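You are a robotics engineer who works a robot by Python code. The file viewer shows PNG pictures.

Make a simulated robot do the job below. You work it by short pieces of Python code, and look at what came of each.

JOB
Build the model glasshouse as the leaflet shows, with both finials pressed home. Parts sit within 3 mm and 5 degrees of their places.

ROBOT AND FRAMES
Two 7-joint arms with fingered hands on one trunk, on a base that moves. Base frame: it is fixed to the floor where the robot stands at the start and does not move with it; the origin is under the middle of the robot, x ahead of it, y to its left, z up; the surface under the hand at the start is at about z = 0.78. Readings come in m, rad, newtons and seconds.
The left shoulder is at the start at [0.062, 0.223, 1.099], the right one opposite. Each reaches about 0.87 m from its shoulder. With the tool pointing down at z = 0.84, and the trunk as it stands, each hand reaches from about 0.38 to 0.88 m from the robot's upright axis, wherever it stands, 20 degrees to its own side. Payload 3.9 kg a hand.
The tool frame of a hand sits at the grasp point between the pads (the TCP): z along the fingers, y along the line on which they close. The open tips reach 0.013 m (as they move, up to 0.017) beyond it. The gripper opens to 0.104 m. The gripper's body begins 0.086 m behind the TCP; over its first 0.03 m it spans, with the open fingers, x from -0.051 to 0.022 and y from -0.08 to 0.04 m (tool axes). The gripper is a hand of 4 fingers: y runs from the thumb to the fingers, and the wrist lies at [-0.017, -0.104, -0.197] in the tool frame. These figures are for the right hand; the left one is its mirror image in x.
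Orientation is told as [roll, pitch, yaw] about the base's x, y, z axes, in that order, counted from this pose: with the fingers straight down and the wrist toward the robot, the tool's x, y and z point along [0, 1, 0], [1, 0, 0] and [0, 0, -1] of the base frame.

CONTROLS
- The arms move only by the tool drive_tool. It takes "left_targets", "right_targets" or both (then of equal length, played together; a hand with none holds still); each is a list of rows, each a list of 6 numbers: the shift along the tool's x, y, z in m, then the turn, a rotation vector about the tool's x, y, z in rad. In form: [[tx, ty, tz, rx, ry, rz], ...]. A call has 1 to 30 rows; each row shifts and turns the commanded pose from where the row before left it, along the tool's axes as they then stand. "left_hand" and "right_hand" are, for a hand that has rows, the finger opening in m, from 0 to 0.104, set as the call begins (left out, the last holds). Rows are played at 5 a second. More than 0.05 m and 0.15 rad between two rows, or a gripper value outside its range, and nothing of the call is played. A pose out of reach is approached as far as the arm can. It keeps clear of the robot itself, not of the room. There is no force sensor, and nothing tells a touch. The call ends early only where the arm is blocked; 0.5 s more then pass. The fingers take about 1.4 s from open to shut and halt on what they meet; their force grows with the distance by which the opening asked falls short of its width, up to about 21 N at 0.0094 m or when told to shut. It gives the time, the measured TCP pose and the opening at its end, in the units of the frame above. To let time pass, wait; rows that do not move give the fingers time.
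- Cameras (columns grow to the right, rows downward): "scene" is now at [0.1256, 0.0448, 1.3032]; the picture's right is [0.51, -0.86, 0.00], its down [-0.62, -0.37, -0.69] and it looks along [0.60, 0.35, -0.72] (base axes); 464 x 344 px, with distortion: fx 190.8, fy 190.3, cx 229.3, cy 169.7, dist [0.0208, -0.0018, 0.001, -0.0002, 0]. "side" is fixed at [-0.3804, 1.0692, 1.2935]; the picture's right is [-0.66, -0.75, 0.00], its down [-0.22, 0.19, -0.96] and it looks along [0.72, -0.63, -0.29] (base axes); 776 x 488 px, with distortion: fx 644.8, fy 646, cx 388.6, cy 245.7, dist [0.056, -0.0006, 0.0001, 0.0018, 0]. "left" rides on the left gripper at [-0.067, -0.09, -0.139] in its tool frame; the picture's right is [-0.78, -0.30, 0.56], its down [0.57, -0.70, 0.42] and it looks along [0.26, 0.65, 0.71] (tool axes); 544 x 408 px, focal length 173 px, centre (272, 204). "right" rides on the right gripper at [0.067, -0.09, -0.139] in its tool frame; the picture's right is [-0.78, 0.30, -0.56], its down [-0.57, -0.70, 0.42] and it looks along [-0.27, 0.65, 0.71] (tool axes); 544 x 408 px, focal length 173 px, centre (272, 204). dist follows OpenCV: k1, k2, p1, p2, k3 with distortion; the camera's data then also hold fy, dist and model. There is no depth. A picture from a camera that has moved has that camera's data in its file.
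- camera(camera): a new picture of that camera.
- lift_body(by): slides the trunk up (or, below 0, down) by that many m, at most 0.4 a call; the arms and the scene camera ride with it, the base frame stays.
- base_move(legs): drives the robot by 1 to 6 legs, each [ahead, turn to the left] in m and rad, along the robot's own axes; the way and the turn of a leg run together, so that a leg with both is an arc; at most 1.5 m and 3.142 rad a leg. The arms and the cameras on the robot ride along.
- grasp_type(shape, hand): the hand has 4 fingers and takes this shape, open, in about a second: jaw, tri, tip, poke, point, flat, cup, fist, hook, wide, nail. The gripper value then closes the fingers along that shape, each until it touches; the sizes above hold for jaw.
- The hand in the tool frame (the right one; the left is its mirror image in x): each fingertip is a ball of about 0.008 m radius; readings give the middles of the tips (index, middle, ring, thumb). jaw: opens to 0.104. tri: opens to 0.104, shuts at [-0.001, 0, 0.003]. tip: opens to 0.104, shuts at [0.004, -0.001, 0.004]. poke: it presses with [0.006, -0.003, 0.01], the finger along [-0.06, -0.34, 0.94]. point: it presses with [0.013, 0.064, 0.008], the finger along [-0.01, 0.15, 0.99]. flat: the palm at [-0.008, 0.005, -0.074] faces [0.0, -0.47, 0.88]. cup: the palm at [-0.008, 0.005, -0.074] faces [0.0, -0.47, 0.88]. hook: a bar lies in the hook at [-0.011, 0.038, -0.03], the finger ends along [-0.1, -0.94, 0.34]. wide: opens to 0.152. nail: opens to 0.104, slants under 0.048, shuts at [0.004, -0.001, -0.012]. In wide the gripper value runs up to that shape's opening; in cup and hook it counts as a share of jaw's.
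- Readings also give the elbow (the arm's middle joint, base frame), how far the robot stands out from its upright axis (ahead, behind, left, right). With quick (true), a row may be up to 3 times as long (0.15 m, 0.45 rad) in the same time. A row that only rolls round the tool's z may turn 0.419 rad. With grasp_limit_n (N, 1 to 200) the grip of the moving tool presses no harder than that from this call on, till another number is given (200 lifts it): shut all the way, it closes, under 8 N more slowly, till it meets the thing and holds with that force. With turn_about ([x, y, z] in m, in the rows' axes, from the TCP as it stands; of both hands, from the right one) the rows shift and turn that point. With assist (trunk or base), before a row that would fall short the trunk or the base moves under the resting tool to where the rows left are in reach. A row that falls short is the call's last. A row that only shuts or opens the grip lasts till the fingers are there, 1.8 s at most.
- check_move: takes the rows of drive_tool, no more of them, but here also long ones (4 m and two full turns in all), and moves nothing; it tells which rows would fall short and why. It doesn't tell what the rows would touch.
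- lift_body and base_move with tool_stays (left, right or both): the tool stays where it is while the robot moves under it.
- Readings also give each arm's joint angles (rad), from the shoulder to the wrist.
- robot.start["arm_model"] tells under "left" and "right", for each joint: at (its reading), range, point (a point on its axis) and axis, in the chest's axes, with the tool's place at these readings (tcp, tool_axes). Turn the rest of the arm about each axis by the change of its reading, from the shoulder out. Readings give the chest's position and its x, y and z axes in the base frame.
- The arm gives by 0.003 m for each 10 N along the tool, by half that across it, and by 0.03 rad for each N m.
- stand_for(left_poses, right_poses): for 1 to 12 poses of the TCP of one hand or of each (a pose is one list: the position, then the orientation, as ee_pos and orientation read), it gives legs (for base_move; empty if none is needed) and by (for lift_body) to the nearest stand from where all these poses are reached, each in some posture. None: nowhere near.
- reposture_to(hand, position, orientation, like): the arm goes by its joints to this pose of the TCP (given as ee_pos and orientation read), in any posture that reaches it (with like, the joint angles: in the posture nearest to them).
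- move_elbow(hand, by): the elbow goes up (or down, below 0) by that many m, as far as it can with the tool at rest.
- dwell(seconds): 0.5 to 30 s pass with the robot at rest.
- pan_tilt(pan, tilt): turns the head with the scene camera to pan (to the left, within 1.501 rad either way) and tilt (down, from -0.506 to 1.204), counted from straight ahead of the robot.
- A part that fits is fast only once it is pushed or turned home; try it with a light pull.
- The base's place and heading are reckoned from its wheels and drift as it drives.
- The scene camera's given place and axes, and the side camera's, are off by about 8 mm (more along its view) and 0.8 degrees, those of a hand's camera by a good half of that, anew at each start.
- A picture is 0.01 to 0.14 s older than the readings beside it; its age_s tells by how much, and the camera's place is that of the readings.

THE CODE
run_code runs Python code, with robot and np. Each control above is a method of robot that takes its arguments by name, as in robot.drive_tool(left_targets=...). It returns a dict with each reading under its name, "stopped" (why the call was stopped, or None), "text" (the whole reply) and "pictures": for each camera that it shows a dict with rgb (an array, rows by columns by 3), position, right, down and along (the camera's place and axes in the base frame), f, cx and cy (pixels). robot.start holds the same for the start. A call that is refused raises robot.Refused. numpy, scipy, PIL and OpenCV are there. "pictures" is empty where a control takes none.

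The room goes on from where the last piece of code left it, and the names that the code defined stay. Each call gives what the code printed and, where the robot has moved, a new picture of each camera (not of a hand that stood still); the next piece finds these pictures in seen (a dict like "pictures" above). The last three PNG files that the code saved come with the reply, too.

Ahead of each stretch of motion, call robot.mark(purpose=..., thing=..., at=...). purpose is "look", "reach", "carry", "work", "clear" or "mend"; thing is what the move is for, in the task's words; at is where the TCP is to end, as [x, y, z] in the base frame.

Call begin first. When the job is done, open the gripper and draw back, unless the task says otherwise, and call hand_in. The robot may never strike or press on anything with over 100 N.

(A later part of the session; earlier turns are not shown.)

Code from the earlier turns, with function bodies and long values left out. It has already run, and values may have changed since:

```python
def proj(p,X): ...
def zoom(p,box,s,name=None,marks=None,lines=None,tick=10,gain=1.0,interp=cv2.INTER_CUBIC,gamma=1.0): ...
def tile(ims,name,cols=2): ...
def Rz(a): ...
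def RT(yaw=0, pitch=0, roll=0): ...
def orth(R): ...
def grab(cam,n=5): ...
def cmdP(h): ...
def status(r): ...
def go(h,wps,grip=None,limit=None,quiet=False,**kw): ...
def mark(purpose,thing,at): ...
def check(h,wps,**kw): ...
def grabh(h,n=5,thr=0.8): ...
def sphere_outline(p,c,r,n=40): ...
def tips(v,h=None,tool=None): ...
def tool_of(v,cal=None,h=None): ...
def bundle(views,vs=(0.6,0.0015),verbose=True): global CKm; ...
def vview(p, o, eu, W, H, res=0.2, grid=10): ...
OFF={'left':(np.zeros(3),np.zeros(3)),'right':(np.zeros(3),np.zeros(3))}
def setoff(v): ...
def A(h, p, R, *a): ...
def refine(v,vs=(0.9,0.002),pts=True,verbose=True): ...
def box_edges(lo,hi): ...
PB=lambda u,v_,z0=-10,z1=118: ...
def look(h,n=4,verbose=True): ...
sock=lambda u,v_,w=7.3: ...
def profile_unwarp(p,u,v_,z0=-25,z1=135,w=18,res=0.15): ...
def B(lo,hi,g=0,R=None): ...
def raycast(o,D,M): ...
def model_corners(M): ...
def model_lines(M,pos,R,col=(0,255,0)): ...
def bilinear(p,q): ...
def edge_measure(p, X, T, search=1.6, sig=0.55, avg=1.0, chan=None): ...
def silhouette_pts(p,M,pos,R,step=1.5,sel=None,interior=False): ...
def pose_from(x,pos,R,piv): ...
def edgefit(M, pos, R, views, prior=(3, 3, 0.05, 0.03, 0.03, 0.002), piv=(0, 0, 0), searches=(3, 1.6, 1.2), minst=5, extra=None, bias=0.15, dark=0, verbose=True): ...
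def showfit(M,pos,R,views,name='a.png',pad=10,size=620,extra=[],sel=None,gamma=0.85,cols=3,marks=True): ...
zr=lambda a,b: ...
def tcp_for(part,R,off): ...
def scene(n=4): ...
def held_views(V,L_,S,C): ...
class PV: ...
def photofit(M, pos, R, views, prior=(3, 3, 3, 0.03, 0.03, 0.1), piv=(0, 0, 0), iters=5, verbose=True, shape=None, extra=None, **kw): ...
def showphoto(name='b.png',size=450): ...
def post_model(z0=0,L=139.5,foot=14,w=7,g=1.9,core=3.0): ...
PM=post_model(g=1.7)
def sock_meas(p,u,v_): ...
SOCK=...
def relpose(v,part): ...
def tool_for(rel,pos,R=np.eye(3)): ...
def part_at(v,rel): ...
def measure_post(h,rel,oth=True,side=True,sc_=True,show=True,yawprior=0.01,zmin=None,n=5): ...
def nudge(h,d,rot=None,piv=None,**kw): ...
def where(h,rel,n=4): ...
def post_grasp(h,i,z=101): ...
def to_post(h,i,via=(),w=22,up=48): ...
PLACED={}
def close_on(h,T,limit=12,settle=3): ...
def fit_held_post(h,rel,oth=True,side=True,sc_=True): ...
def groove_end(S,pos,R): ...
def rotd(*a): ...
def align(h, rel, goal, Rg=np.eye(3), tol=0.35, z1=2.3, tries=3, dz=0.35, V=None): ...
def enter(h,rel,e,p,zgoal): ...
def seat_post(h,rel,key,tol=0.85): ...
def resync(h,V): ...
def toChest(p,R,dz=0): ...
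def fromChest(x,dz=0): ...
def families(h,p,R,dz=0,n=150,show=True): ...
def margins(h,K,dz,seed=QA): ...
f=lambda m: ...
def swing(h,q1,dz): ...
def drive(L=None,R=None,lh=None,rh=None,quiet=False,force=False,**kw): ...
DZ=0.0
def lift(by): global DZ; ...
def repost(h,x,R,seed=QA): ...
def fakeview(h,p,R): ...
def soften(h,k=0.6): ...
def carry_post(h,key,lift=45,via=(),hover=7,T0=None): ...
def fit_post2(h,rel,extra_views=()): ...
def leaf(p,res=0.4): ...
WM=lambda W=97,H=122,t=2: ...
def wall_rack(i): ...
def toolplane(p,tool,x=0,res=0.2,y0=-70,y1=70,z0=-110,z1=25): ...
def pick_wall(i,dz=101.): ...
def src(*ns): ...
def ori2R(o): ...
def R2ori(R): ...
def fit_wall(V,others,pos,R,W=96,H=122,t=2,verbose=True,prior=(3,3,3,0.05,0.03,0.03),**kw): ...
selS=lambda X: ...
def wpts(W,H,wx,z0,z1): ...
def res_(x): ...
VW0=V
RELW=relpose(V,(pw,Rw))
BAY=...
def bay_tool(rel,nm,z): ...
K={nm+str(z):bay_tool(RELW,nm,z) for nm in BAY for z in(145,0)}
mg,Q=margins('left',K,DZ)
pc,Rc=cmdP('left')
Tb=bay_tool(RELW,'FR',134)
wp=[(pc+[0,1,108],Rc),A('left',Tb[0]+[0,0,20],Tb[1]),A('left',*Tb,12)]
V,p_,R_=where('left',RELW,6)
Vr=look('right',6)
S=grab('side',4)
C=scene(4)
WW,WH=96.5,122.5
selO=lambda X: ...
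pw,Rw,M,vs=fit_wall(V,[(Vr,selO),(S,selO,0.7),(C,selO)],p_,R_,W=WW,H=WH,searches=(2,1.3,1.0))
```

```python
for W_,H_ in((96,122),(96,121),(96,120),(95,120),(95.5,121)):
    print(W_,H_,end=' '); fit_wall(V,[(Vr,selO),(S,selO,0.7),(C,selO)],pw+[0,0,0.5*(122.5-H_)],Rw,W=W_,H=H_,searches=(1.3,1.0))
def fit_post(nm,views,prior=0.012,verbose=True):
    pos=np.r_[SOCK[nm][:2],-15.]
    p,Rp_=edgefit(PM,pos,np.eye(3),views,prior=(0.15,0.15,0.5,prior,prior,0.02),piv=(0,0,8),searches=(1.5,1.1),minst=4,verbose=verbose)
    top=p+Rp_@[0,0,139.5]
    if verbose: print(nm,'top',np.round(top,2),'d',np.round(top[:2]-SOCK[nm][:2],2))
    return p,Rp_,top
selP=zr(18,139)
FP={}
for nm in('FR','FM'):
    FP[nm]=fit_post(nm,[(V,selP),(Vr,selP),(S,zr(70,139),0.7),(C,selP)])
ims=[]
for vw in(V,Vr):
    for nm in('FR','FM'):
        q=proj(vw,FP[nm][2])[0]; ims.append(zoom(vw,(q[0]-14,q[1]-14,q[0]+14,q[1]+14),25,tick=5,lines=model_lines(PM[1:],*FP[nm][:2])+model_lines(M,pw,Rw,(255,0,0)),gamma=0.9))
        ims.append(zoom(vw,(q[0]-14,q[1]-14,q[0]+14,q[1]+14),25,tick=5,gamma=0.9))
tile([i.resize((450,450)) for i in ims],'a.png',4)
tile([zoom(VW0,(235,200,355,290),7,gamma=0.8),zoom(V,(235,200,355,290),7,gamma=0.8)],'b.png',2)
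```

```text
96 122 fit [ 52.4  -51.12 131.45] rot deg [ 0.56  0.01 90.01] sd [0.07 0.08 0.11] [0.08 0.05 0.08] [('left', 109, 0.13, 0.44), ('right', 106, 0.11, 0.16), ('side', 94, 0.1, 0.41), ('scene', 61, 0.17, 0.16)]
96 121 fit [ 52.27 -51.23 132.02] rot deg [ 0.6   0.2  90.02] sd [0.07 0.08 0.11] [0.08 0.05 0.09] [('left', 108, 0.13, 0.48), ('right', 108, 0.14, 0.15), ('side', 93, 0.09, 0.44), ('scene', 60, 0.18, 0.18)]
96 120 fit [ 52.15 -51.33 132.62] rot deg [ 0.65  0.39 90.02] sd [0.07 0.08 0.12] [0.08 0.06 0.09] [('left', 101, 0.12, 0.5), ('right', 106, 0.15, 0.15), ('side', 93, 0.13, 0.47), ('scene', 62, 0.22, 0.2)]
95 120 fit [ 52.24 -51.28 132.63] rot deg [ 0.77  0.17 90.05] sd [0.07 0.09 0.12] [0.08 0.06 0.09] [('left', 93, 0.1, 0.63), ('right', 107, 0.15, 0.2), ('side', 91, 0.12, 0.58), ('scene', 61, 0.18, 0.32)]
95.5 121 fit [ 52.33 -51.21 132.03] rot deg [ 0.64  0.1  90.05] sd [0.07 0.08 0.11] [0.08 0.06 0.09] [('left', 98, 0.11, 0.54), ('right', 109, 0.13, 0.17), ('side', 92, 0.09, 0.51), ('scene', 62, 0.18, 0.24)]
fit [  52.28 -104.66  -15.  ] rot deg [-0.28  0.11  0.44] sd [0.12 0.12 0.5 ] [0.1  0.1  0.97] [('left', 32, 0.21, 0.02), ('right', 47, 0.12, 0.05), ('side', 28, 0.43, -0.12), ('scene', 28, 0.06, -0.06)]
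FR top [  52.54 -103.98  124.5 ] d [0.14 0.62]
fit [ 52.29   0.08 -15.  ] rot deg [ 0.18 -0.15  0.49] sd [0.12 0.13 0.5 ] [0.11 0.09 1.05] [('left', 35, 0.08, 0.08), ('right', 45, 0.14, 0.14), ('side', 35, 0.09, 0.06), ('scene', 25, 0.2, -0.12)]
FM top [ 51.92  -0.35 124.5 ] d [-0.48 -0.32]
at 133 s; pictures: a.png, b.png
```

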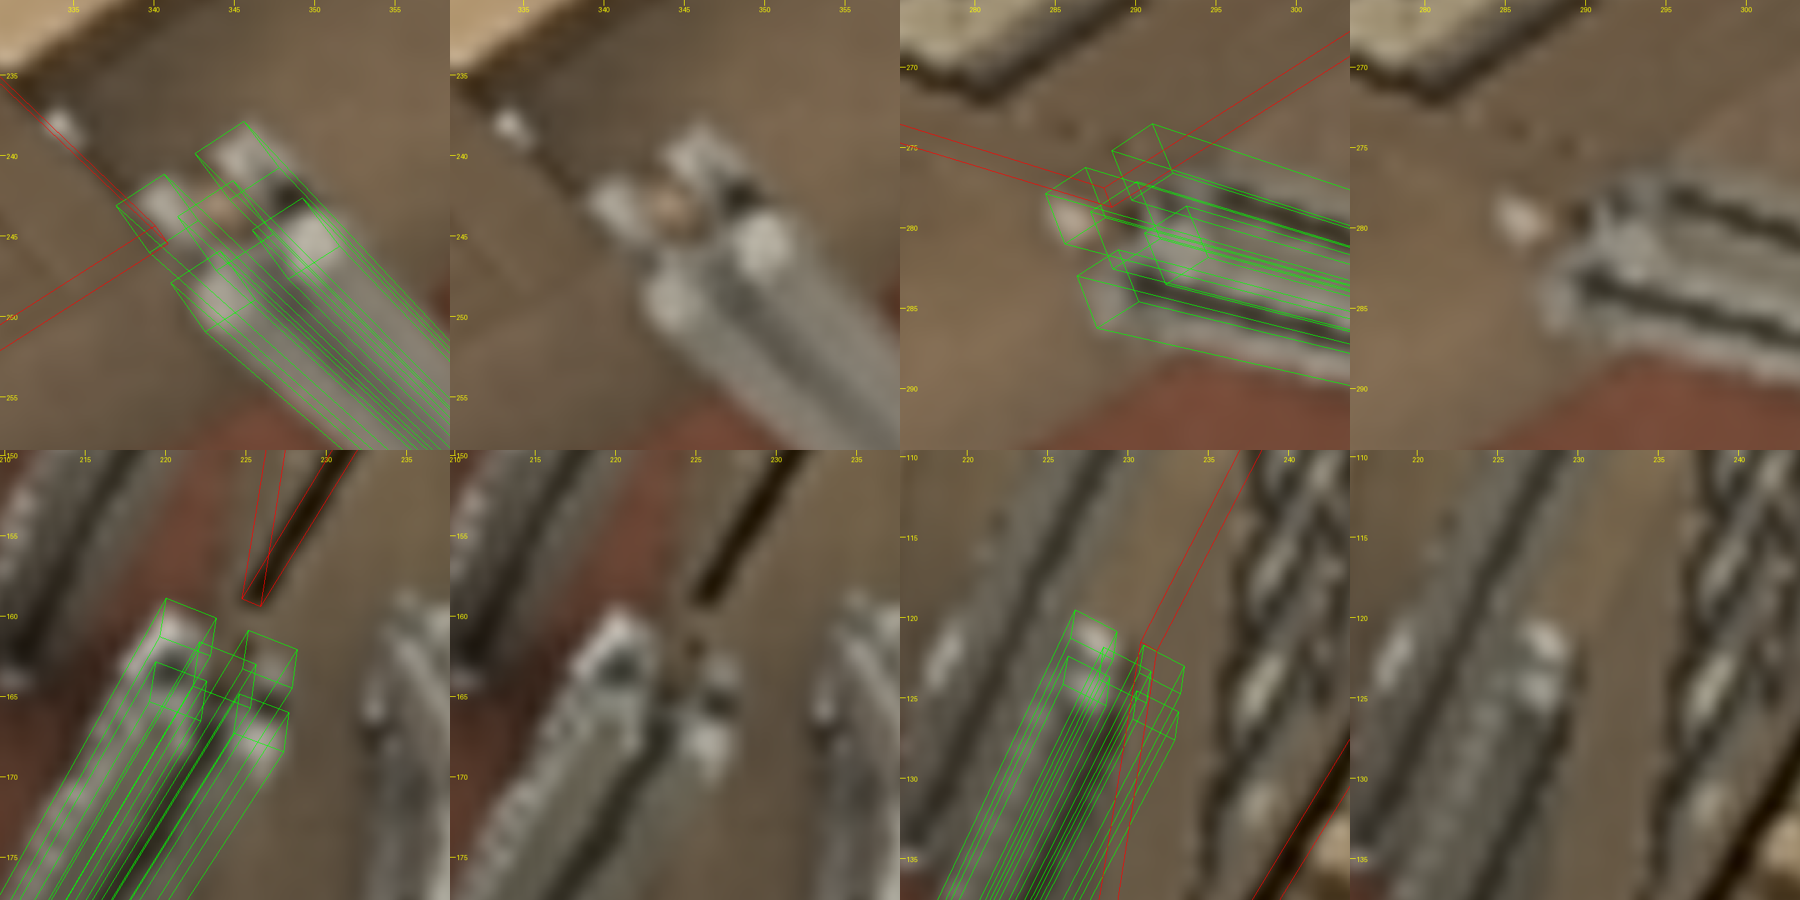

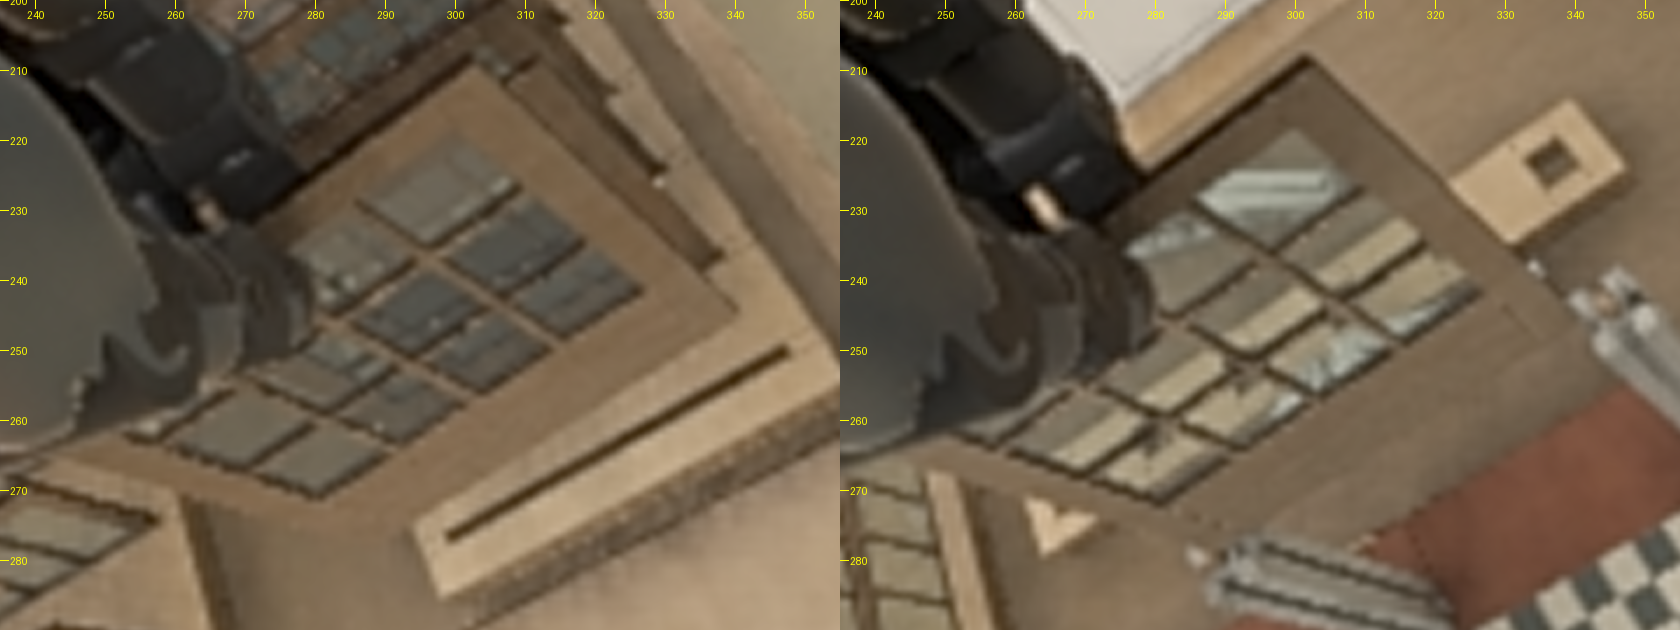

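```python
for W_,H_,t_ in((97.5,124,2),(97.5,124,2.4),(97,123.5,2.4),(98,124,2.4),(97.5,123,2.4),(97,124,2.4),(97,125,2.4)):
    print(W_,H_,t_,end=' '); fit_wall(V,[(Vr,selO),(S,selO,0.7),(C,selO)],pw+[0,0,0.5*(122.5-H_)],Rw,W=W_,H=H_,t=t_,searches=(1.3,1.0))
WW,WH,WT=97.3,123.7,2.3
pw,Rw,M,vs=fit_wall(V,[(Vr,selO),(S,selO,0.7),(C,selO)],pw,Rw,W=WW,H=WH,t=WT,searches=(1.3,1.0))
showfit(M,pw,Rw,vs,'a.png',size=800,cols=2,sel=[[-49,0,0],[49,0,0],[49,0,40],[-49,0,40]],pad=8)
```

```text
97.5 124 2 fit [ 52.44 -51.08 130.26] rot deg [ 0.35  0.03 89.9 ] sd [0.07 0.08 0.12] [0.08 0.05 0.09] [('left', 115, 0.13, 0.11), ('right', 107, 0.11, 0.1), ('side', 95, 0.09, 0.17), ('scene', 61, 0.17, -0.04)]
97.5 124 2.4 fit [ 52.47 -51.1  130.27] rot deg [ 0.32 -0.   89.81] sd [0.07 0.08 0.12] [0.08 0.05 0.09] [('left', 115, 0.14, 0.05), ('right', 108, 0.12, 0.03), ('side', 95, 0.09, 0.07), ('scene', 60, 0.17, -0.06)]
97 123.5 2.4 fit [ 52.47 -51.13 130.56] rot deg [ 0.37 -0.03 89.85] sd [0.07 0.08 0.12] [0.08 0.05 0.09] [('left', 112, 0.14, 0.17), ('right', 105, 0.12, 0.04), ('side', 98, 0.09, 0.15), ('scene', 61, 0.19, 0.01)]
98 124 2.4 fit [ 52.4  -51.19 130.25] rot deg [ 0.27  0.14 89.76] sd [0.07 0.08 0.11] [0.08 0.05 0.09] [('left', 117, 0.14, -0.03), ('right', 108, 0.13, 0.02), ('side', 95, 0.07, -0.01), ('scene', 60, 0.16, -0.12)]
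97.5 123 2.4 fit [ 52.35 -51.26 130.8 ] rot deg [ 0.33  0.21 89.8 ] sd [0.07 0.08 0.11] [0.08 0.05 0.08] [('left', 114, 0.15, 0.11), ('right', 105, 0.11, 0.03), ('side', 98, 0.09, 0.08), ('scene', 61, 0.16, -0.04)]
97 124 2.4 fit [ 52.54 -51.09 130.27] rot deg [ 0.34 -0.11 89.83] sd [0.07 0.08 0.12] [0.08 0.05 0.09] [('left', 113, 0.13, 0.15), ('right', 106, 0.12, 0.05), ('side', 95, 0.1, 0.13), ('scene', 61, 0.19, -0.01)]
97 125 2.4 fit [ 52.63 -51.   129.7 ] rot deg [ 0.32 -0.27 89.82] sd [0.07 0.08 0.12] [0.08 0.05 0.09] [('left', 114, 0.16, 0.11), ('right', 109, 0.1, 0.05), ('side', 97, 0.11, 0.12), ('scene', 61, 0.18, -0.02)]
fit [ 52.45 -51.13 130.44] rot deg [ 0.34  0.02 89.83] sd [0.07 0.08 0.11] [0.08 0.05 0.09] [('left', 113, 0.13, 0.13), ('right', 108, 0.11, 0.06), ('side', 96, 0.09, 0.12), ('scene', 61, 0.17, -0.03)]
at 133 s; pictures: a.png
```

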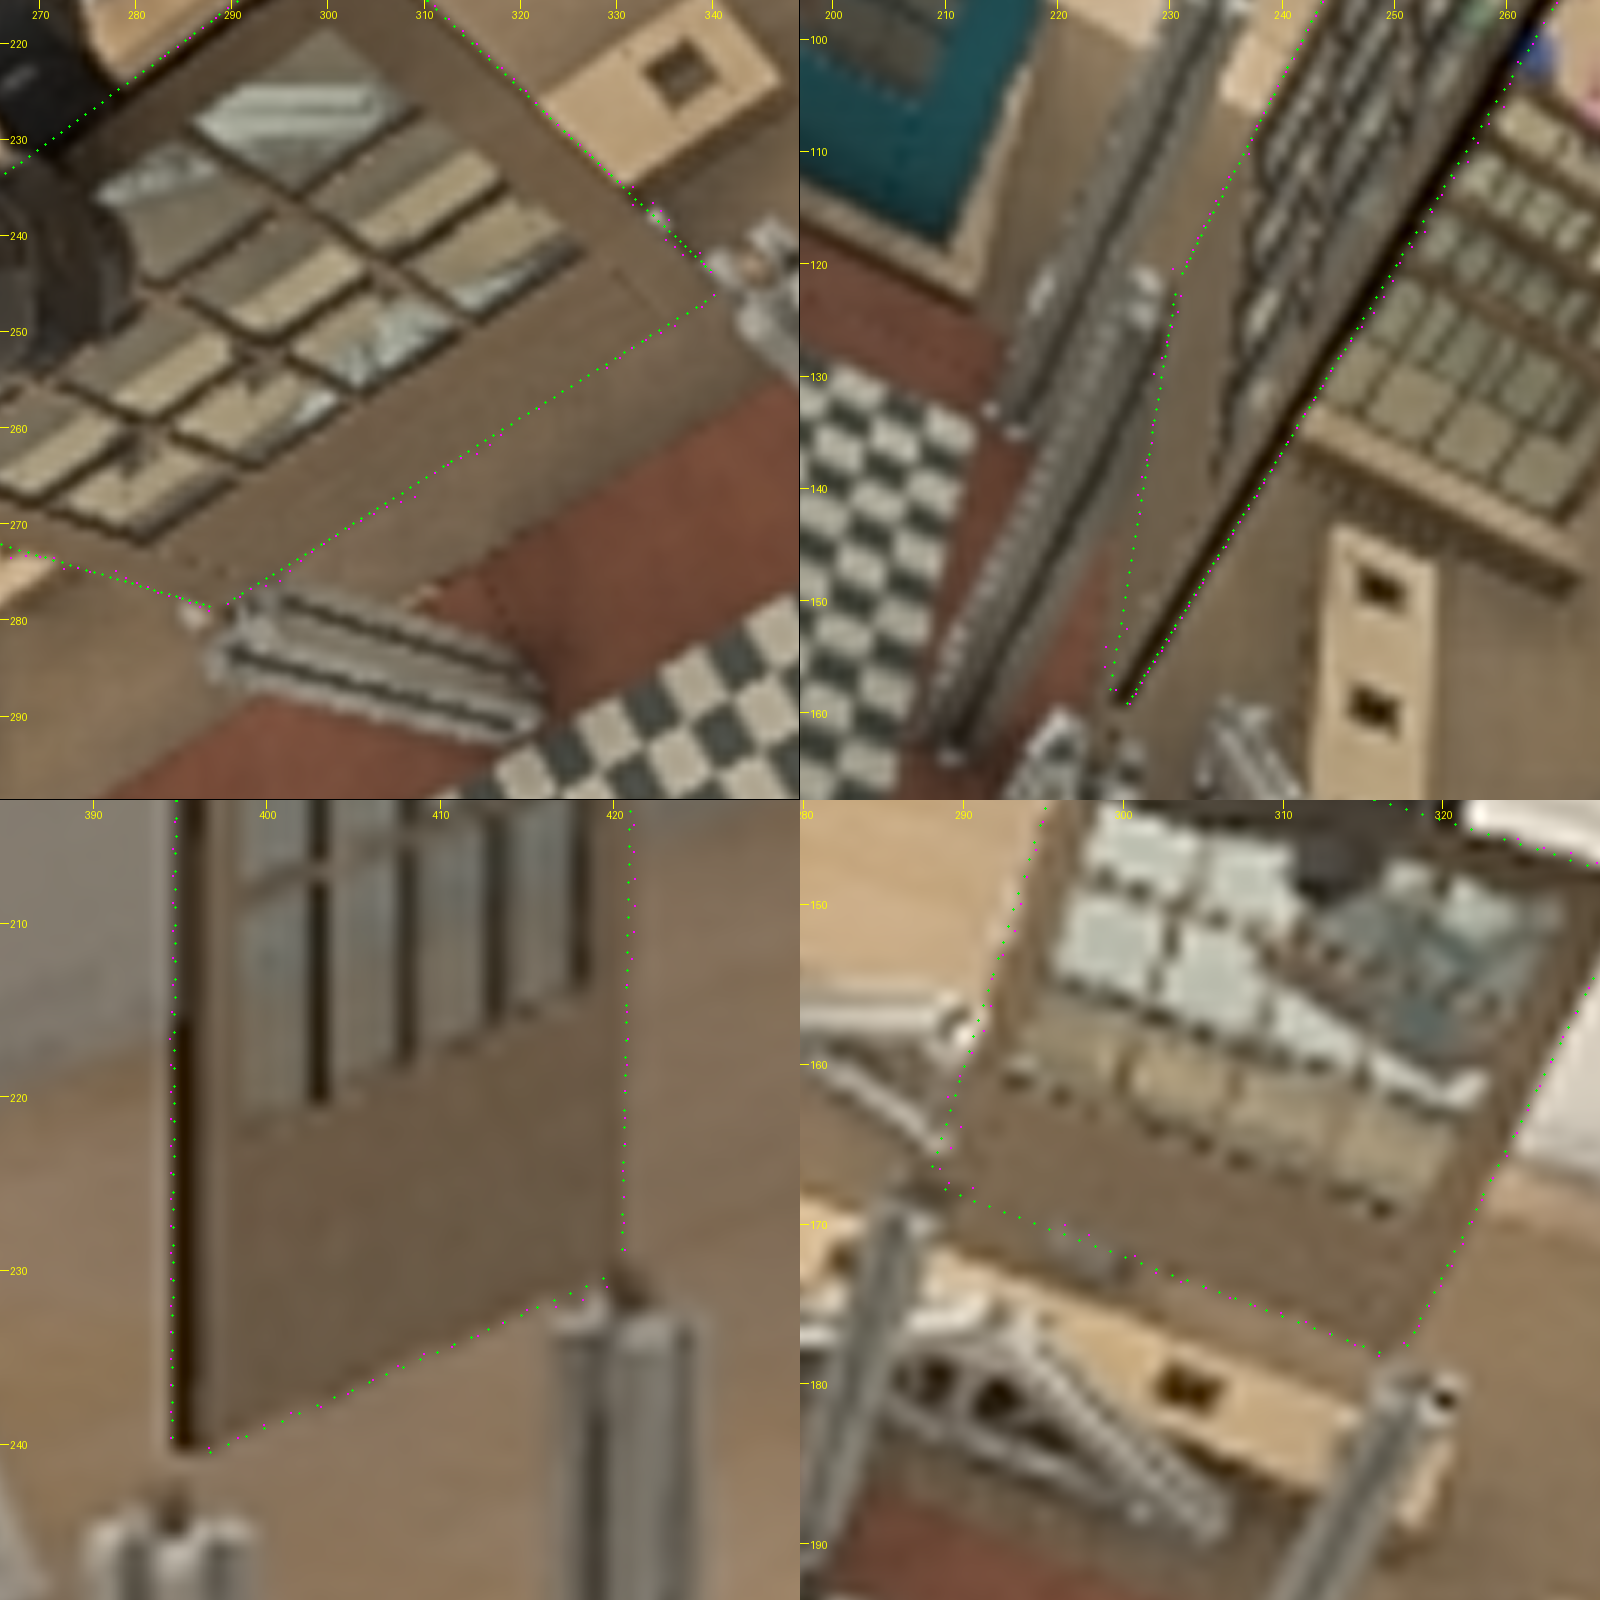

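```python
WW,WH,WT=97.6,124,2.4
def meas_wall(V,p_,R_,oth,searches=(1.3,1.0),show=True,prior=(2,2,2,0.02,0.02,0.02)):
    zc=max(0,126-p_[2])
    M=WM(WW,WH,WT)
    hide=lambda X:~((np.abs(X[:,0])>42)&(X[:,2]<zc+6)&(zc>0))
    selV=lambda X:((X[:,2]<WH-25)|(np.abs(X[:,0])>25))&hide(X)
    selO_=lambda X:((X[:,2]<100)|(np.abs(X[:,0])>25))&hide(X)
    vs=[(V,selV)]+[(o,selO_,0.7 if o['cam']=='side' else 1) for o in oth]
    p,Rr=edgefit(M,p_,R_,vs,prior=prior,piv=(0,0,WH-8),searches=searches,bias=0.1)
    if show: showfit(M,p,Rr,vs,'a.png',size=700,cols=2,sel=[[-52,0,-5],[52,0,-5],[49,0,50],[-49,0,50]],pad=8)
    return p,Rr
pw,Rw=meas_wall(V,pw,Rw,[Vr,S,C],show=False)
RELW=relpose(V,(pw,Rw)); print(RELW[0])
goal=np.array([52.3,-52.25,124.5]); Rg=rotd(0,0,90.1)
V,p_,R_,e_=align('left',RELW,goal,Rg,tol=0.35,z1=2.3,tries=2)
Vr=look('right',5,False); S=grab('side',4); C=scene(4)
pw,Rw=meas_wall(V,p_,R_,[Vr,S,C])
```

```text
fit [ 52.45 -51.11 130.27] rot deg [ 0.31  0.02 89.81] sd [0.06 0.08 0.11] [0.08 0.05 0.08] [('left', 117, 0.12, 0.04), ('right', 108, 0.12, 0.03), ('side', 95, 0.09, 0.05), ('scene', 60, 0.16, -0.06)]
[  1.7666  -4.6087 120.8842]
left tool [ 50.44 -54.03 248.32] off [-1.41  1.4  -0.35] [-1.8  2.5  1.3]
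  part [ 51.78 -51.65 127.37] [-0.23  0.06 90.27]
left tool [ 50.43 -55.67 247.86] off [-1.83  0.23 -0.46] [-0.8  3.8  0.9]
  part [ 51.62 -53.17 126.91] [-0.12  0.08 90.25]
left tool [ 52.24 -54.59 248.17] off [-0.56  0.58  0.2 ] [-1.9  3.9  0.3]
  part [ 53.43 -52.23 127.21] [-0.17  0.13 90.21]
right tool [  95.78 -244.35  199.78] off [ 0.78  0.65 -0.22] [ 0.9 -1.1  1.7]
fit [ 53.43 -52.17 127.33] rot deg [-0.21  0.09 90.22] sd [0.06 0.08 0.11] [0.08 0.05 0.08] [('left', 114, 0.13, 0.04), ('right', 100, 0.08, -0.03), ('side', 98, 0.11, 0.03), ('scene', 65, 0.15, -0.01)]
at 135 s; pictures: scene, left, side, a.png
```

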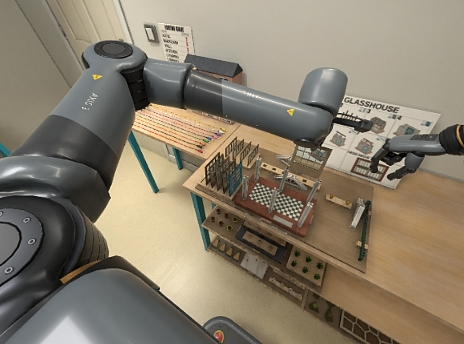

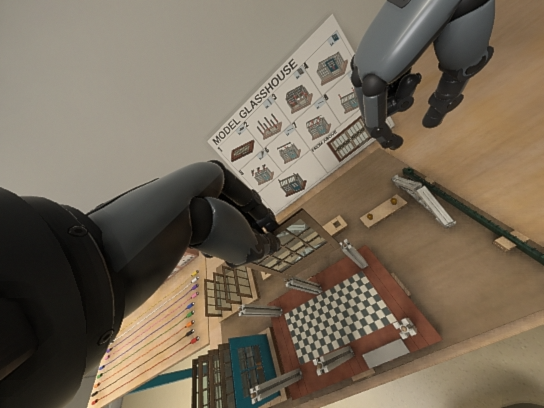

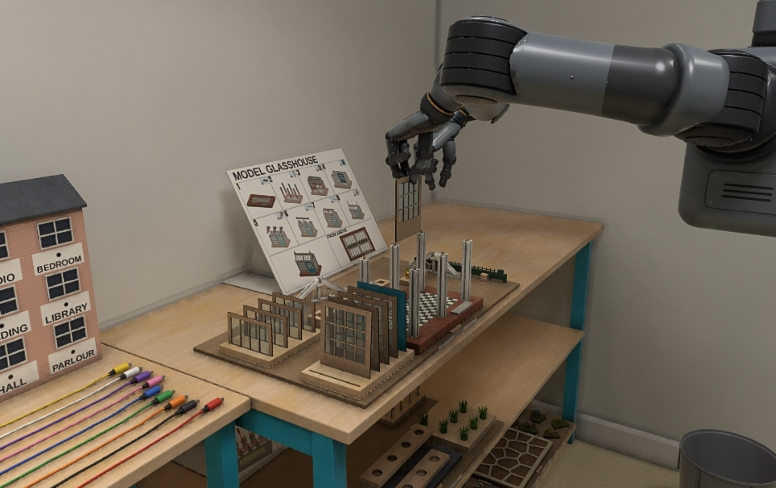

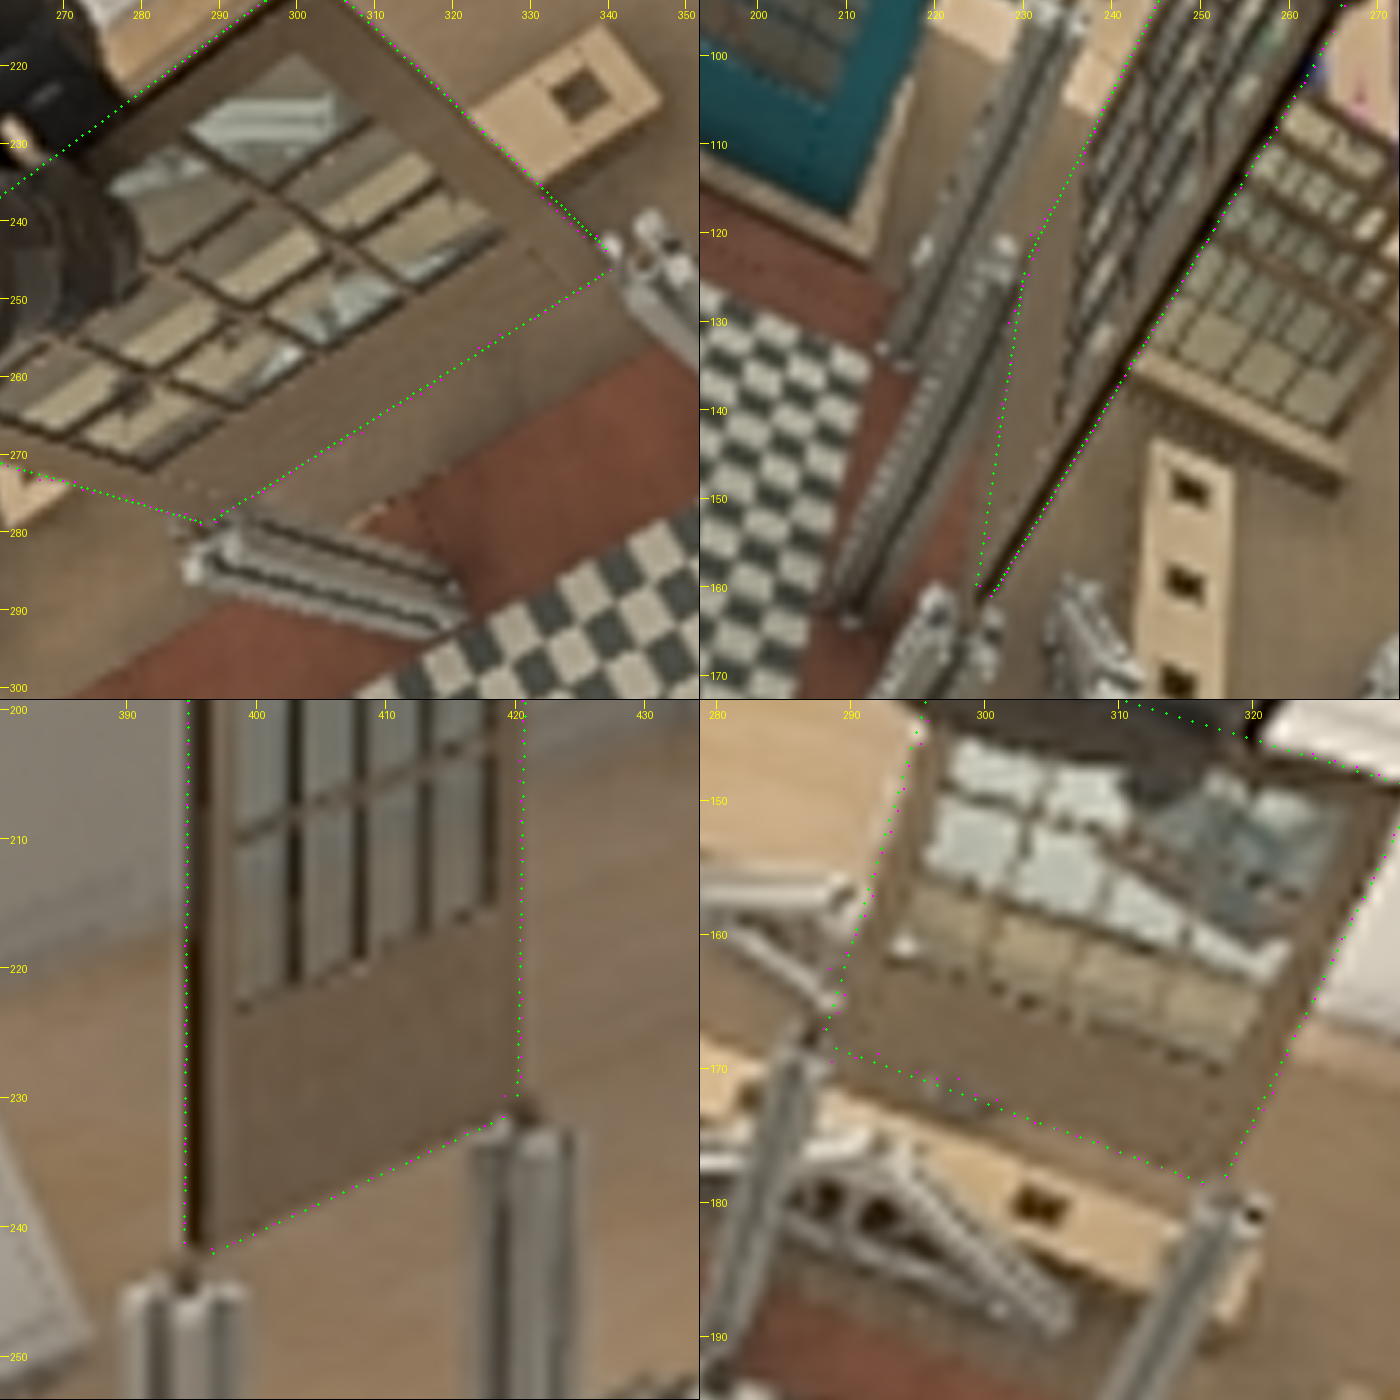

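```python
RELW=relpose(V,(pw,Rw))
e_=goal[:2]-pw[:2]
V,p_,R_,lag,df=enter('left',RELW,e_,pw,120.0)
Vr=look('right',5,False); S=grab('side',4); C=scene(4)
pw,Rw=meas_wall(V,p_,R_,[Vr,S,C],searches=(2,1.3,1.0))
```

```text
left tool [ 50.55 -54.36 241.1 ] off [-1.58  0.86  0.46] [-1.9  3.3  1.2]
  part [ 51.81 -51.93 120.27] [-0.24  0.06 90.27]
  lag 0.26 finger 0.0
right tool [  95.72 -244.32  199.78] off [ 0.72  0.68 -0.22] [ 0.9 -1.   1.8]
fit [ 51.97 -52.23 120.17] rot deg [-0.43  0.13 90.33] sd [0.07 0.08 0.12] [0.09 0.05 0.08] [('left', 97, 0.14, -0.01), ('right', 98, 0.07, -0.03), ('side', 89, 0.09, -0.01), ('scene', 46, 0.16, -0.08)]
at 136 s; pictures: scene, left, side, a.png
```

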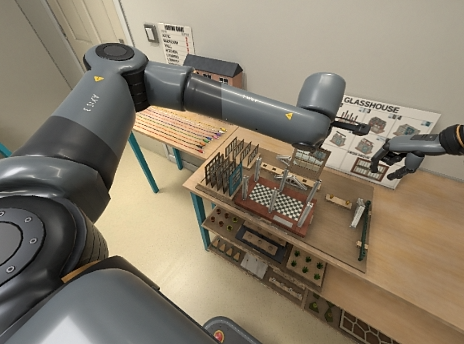

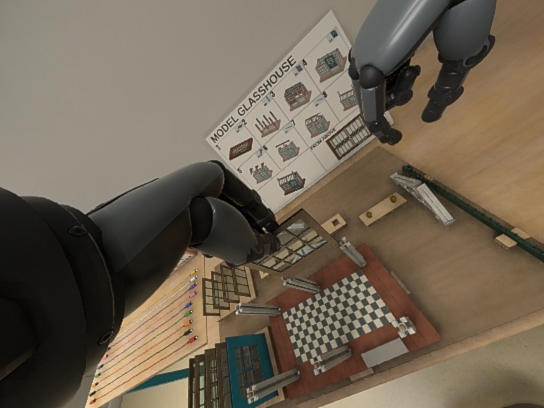

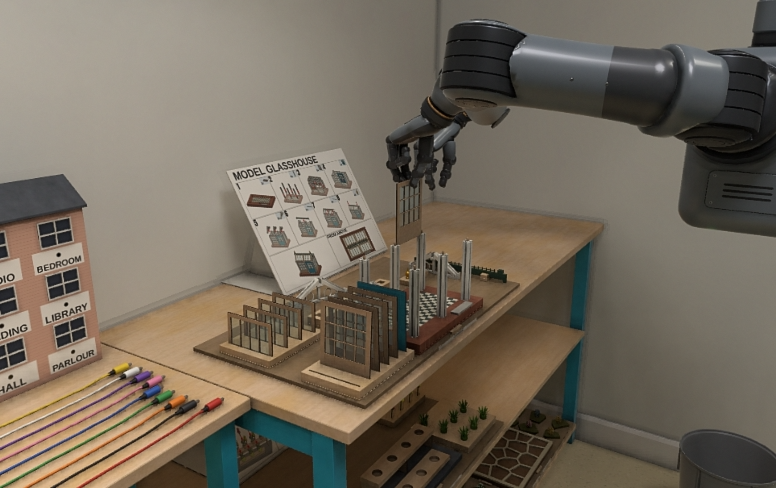

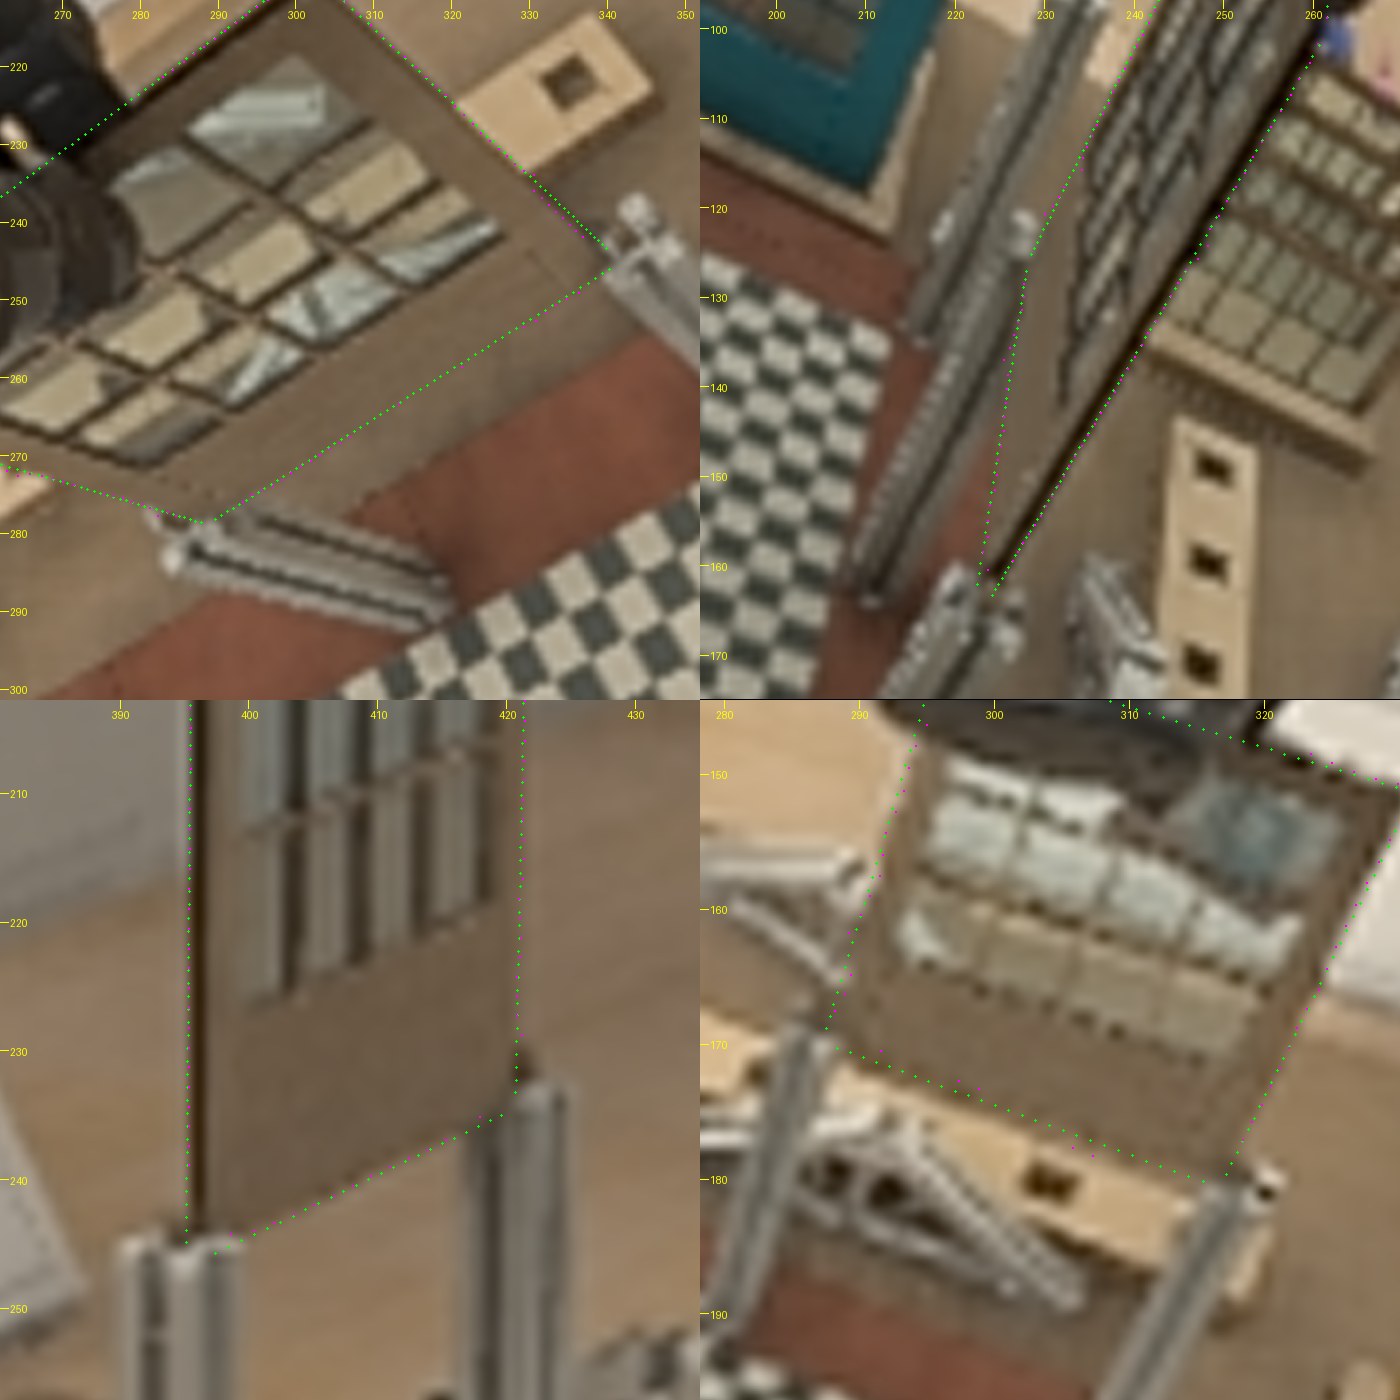

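```python
RELW=relpose(V,(pw,Rw)); OFF['left']=(np.array([-1.15,0.7,0.0]),np.array([-0.0015,0.0033,0.0008]))
mark('work','wall panel',bay_tool(RELW,'FR',0)[0])
go('left',[A('left',*bay_tool(RELW,'FR',108),4),A('left',*bay_tool(RELW,'FR',70),10)],blend=0,quiet=True)
V,p_,R_=where('left',RELW)
Vr=look('right',5,False); S=grab('side',4)
pw,Rw=meas_wall(V,p_,R_,[Vr,S],searches=(2,1.3,1.0))
```

```text
left tool [ 50.84 -54.38 190.45] off [-1.68  1.47 -0.47] [0.1 6.  6.2]
  part [ 51.52 -51.33  69.54] [ 0.19  0.05 90.31]
right tool [  95.78 -244.18  199.94] off [ 0.78  0.82 -0.06] [ 0.7 -1.2  1.6]
fit [ 51.58 -51.94  69.55] rot deg [-0.22  0.13 90.62] sd [0.08 0.1  0.15] [0.18 0.07 0.09] [('left', 82, 0.1, -0.0), ('right', 50, 0.11, 0.03), ('side', 53, 0.09, 0.03)]
at 138 s; pictures: scene, left, side, a.png
```

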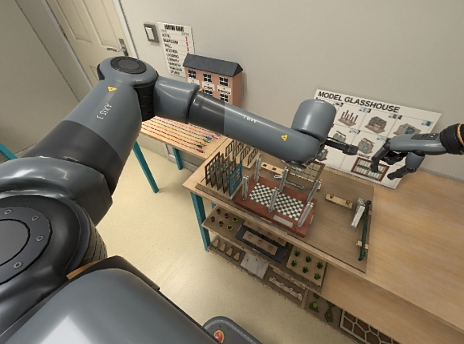

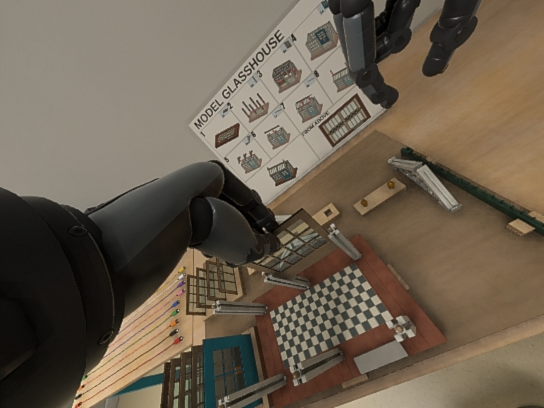

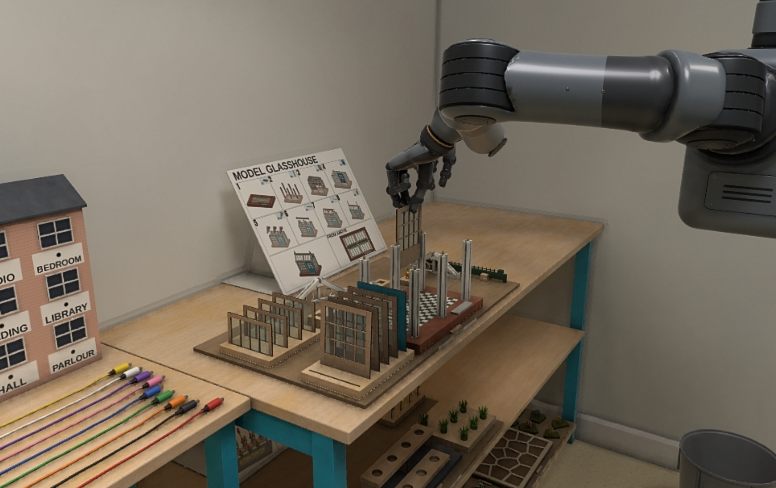

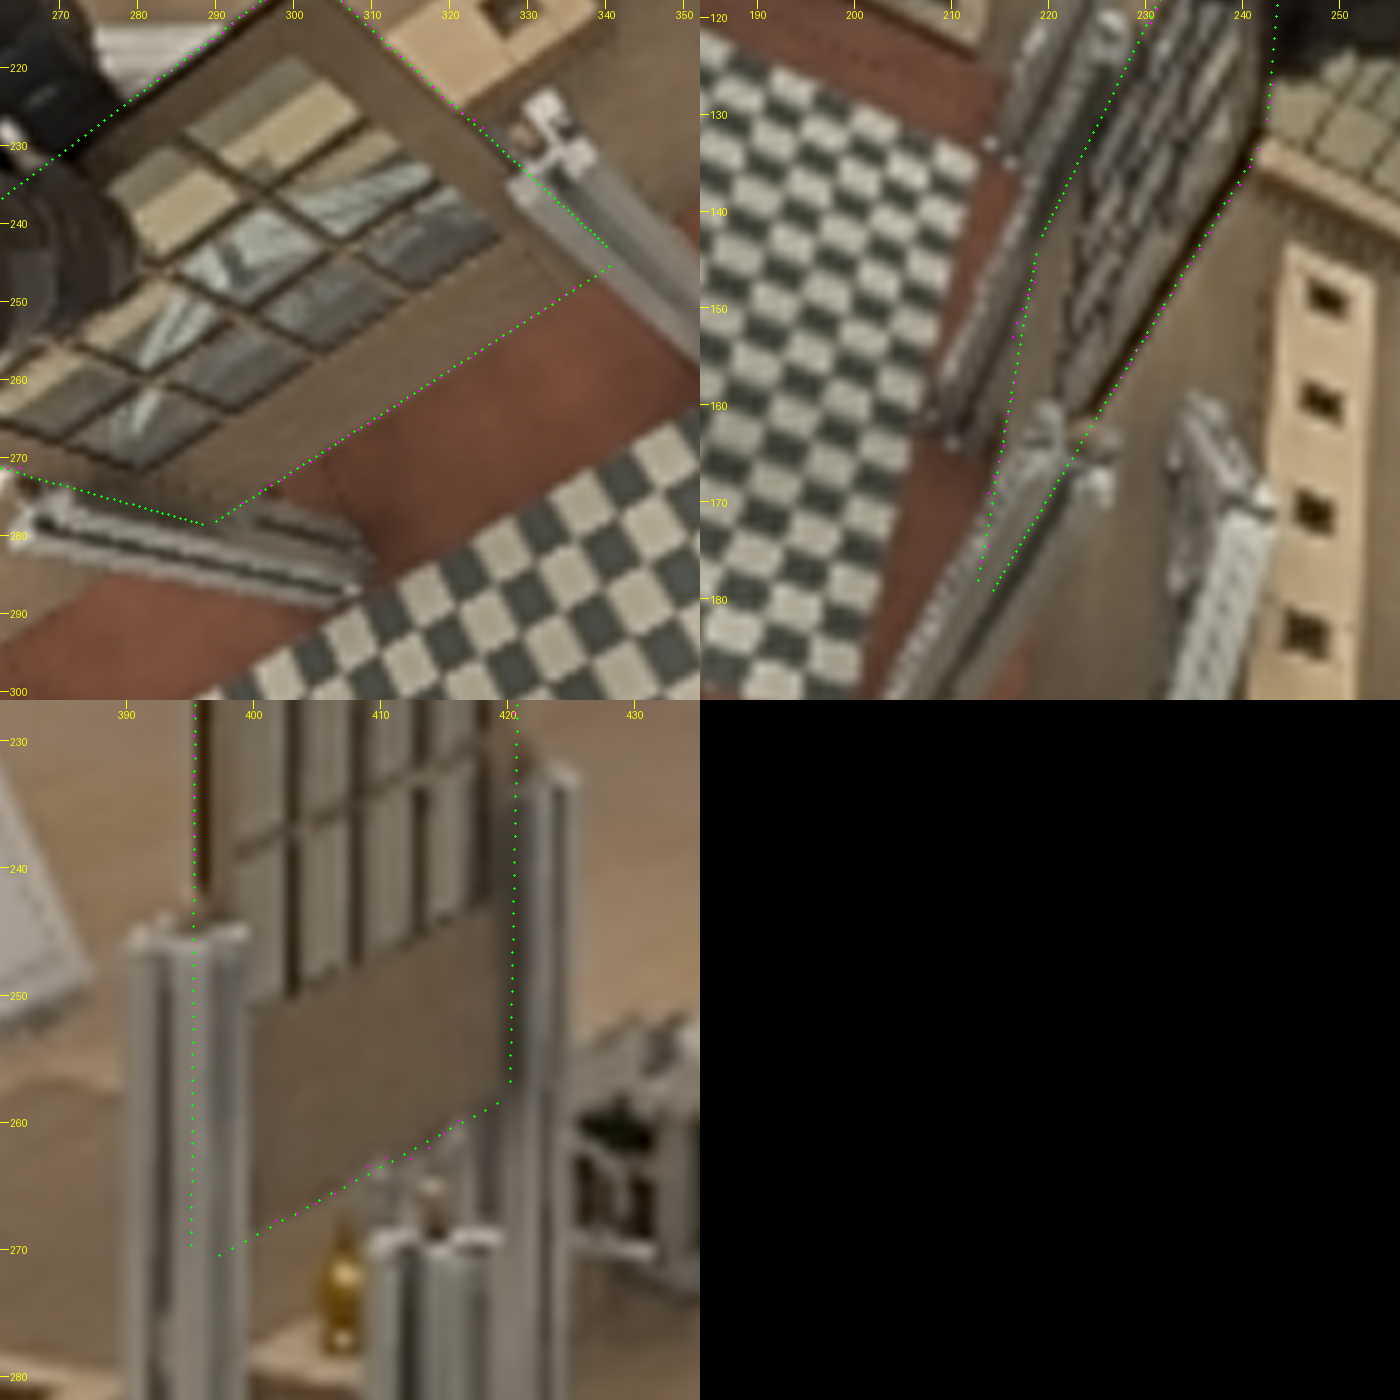

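```python
RELW=relpose(V,(pw,Rw)); OFF['left']=(np.array([-1.5,1.1,-0.2]),np.array([-0.0005,0.005,0.004]))
go('left',[A('left',*bay_tool(RELW,'FR',8),12),A('left',*bay_tool(RELW,'FR',-1.5),3)],blend=0,quiet=True)
V,p_,R_=where('left',RELW)
Vr=look('right',5,False); S=grab('side',4)
pw,Rw=meas_wall(V,p_,R_,[Vr,S],searches=(2,1.3,1.0))
print(V['read']['left_fingertips'])
zoom(V,(220,180,380,320),7,'b.png',gamma=0.8)
```

```text
left tool [ 51.88 -55.76 119.55] off [-1.37  0.54 -0.05] [-4.   2.8  6.6]
  part [ 52.79 -53.28  -1.35] [-0.26  0.06 90.15]
right tool [  95.72 -244.25  199.73] off [ 0.72  0.75 -0.27] [ 0.9 -1.   2. ]
fit [ 52.38 -53.92  -1.55] rot deg [-0.2   0.61 89.92] sd [0.27 2.   0.37] [0.6  0.13 0.28] [('left', 44, 0.06, -0.03), ('right', 24, 0.14, 0.07), ('side', 11, 0.63, -0.04)]
[[-0.0073, 0.0077, 0.0034], [0.0111, 0.0059, 0.004], [0.0302, -0.0052, -0.0637], [-0.0004, -0.0078, 0.0031]]
at 140 s; pictures: scene, left, side, a.png, b.png
```

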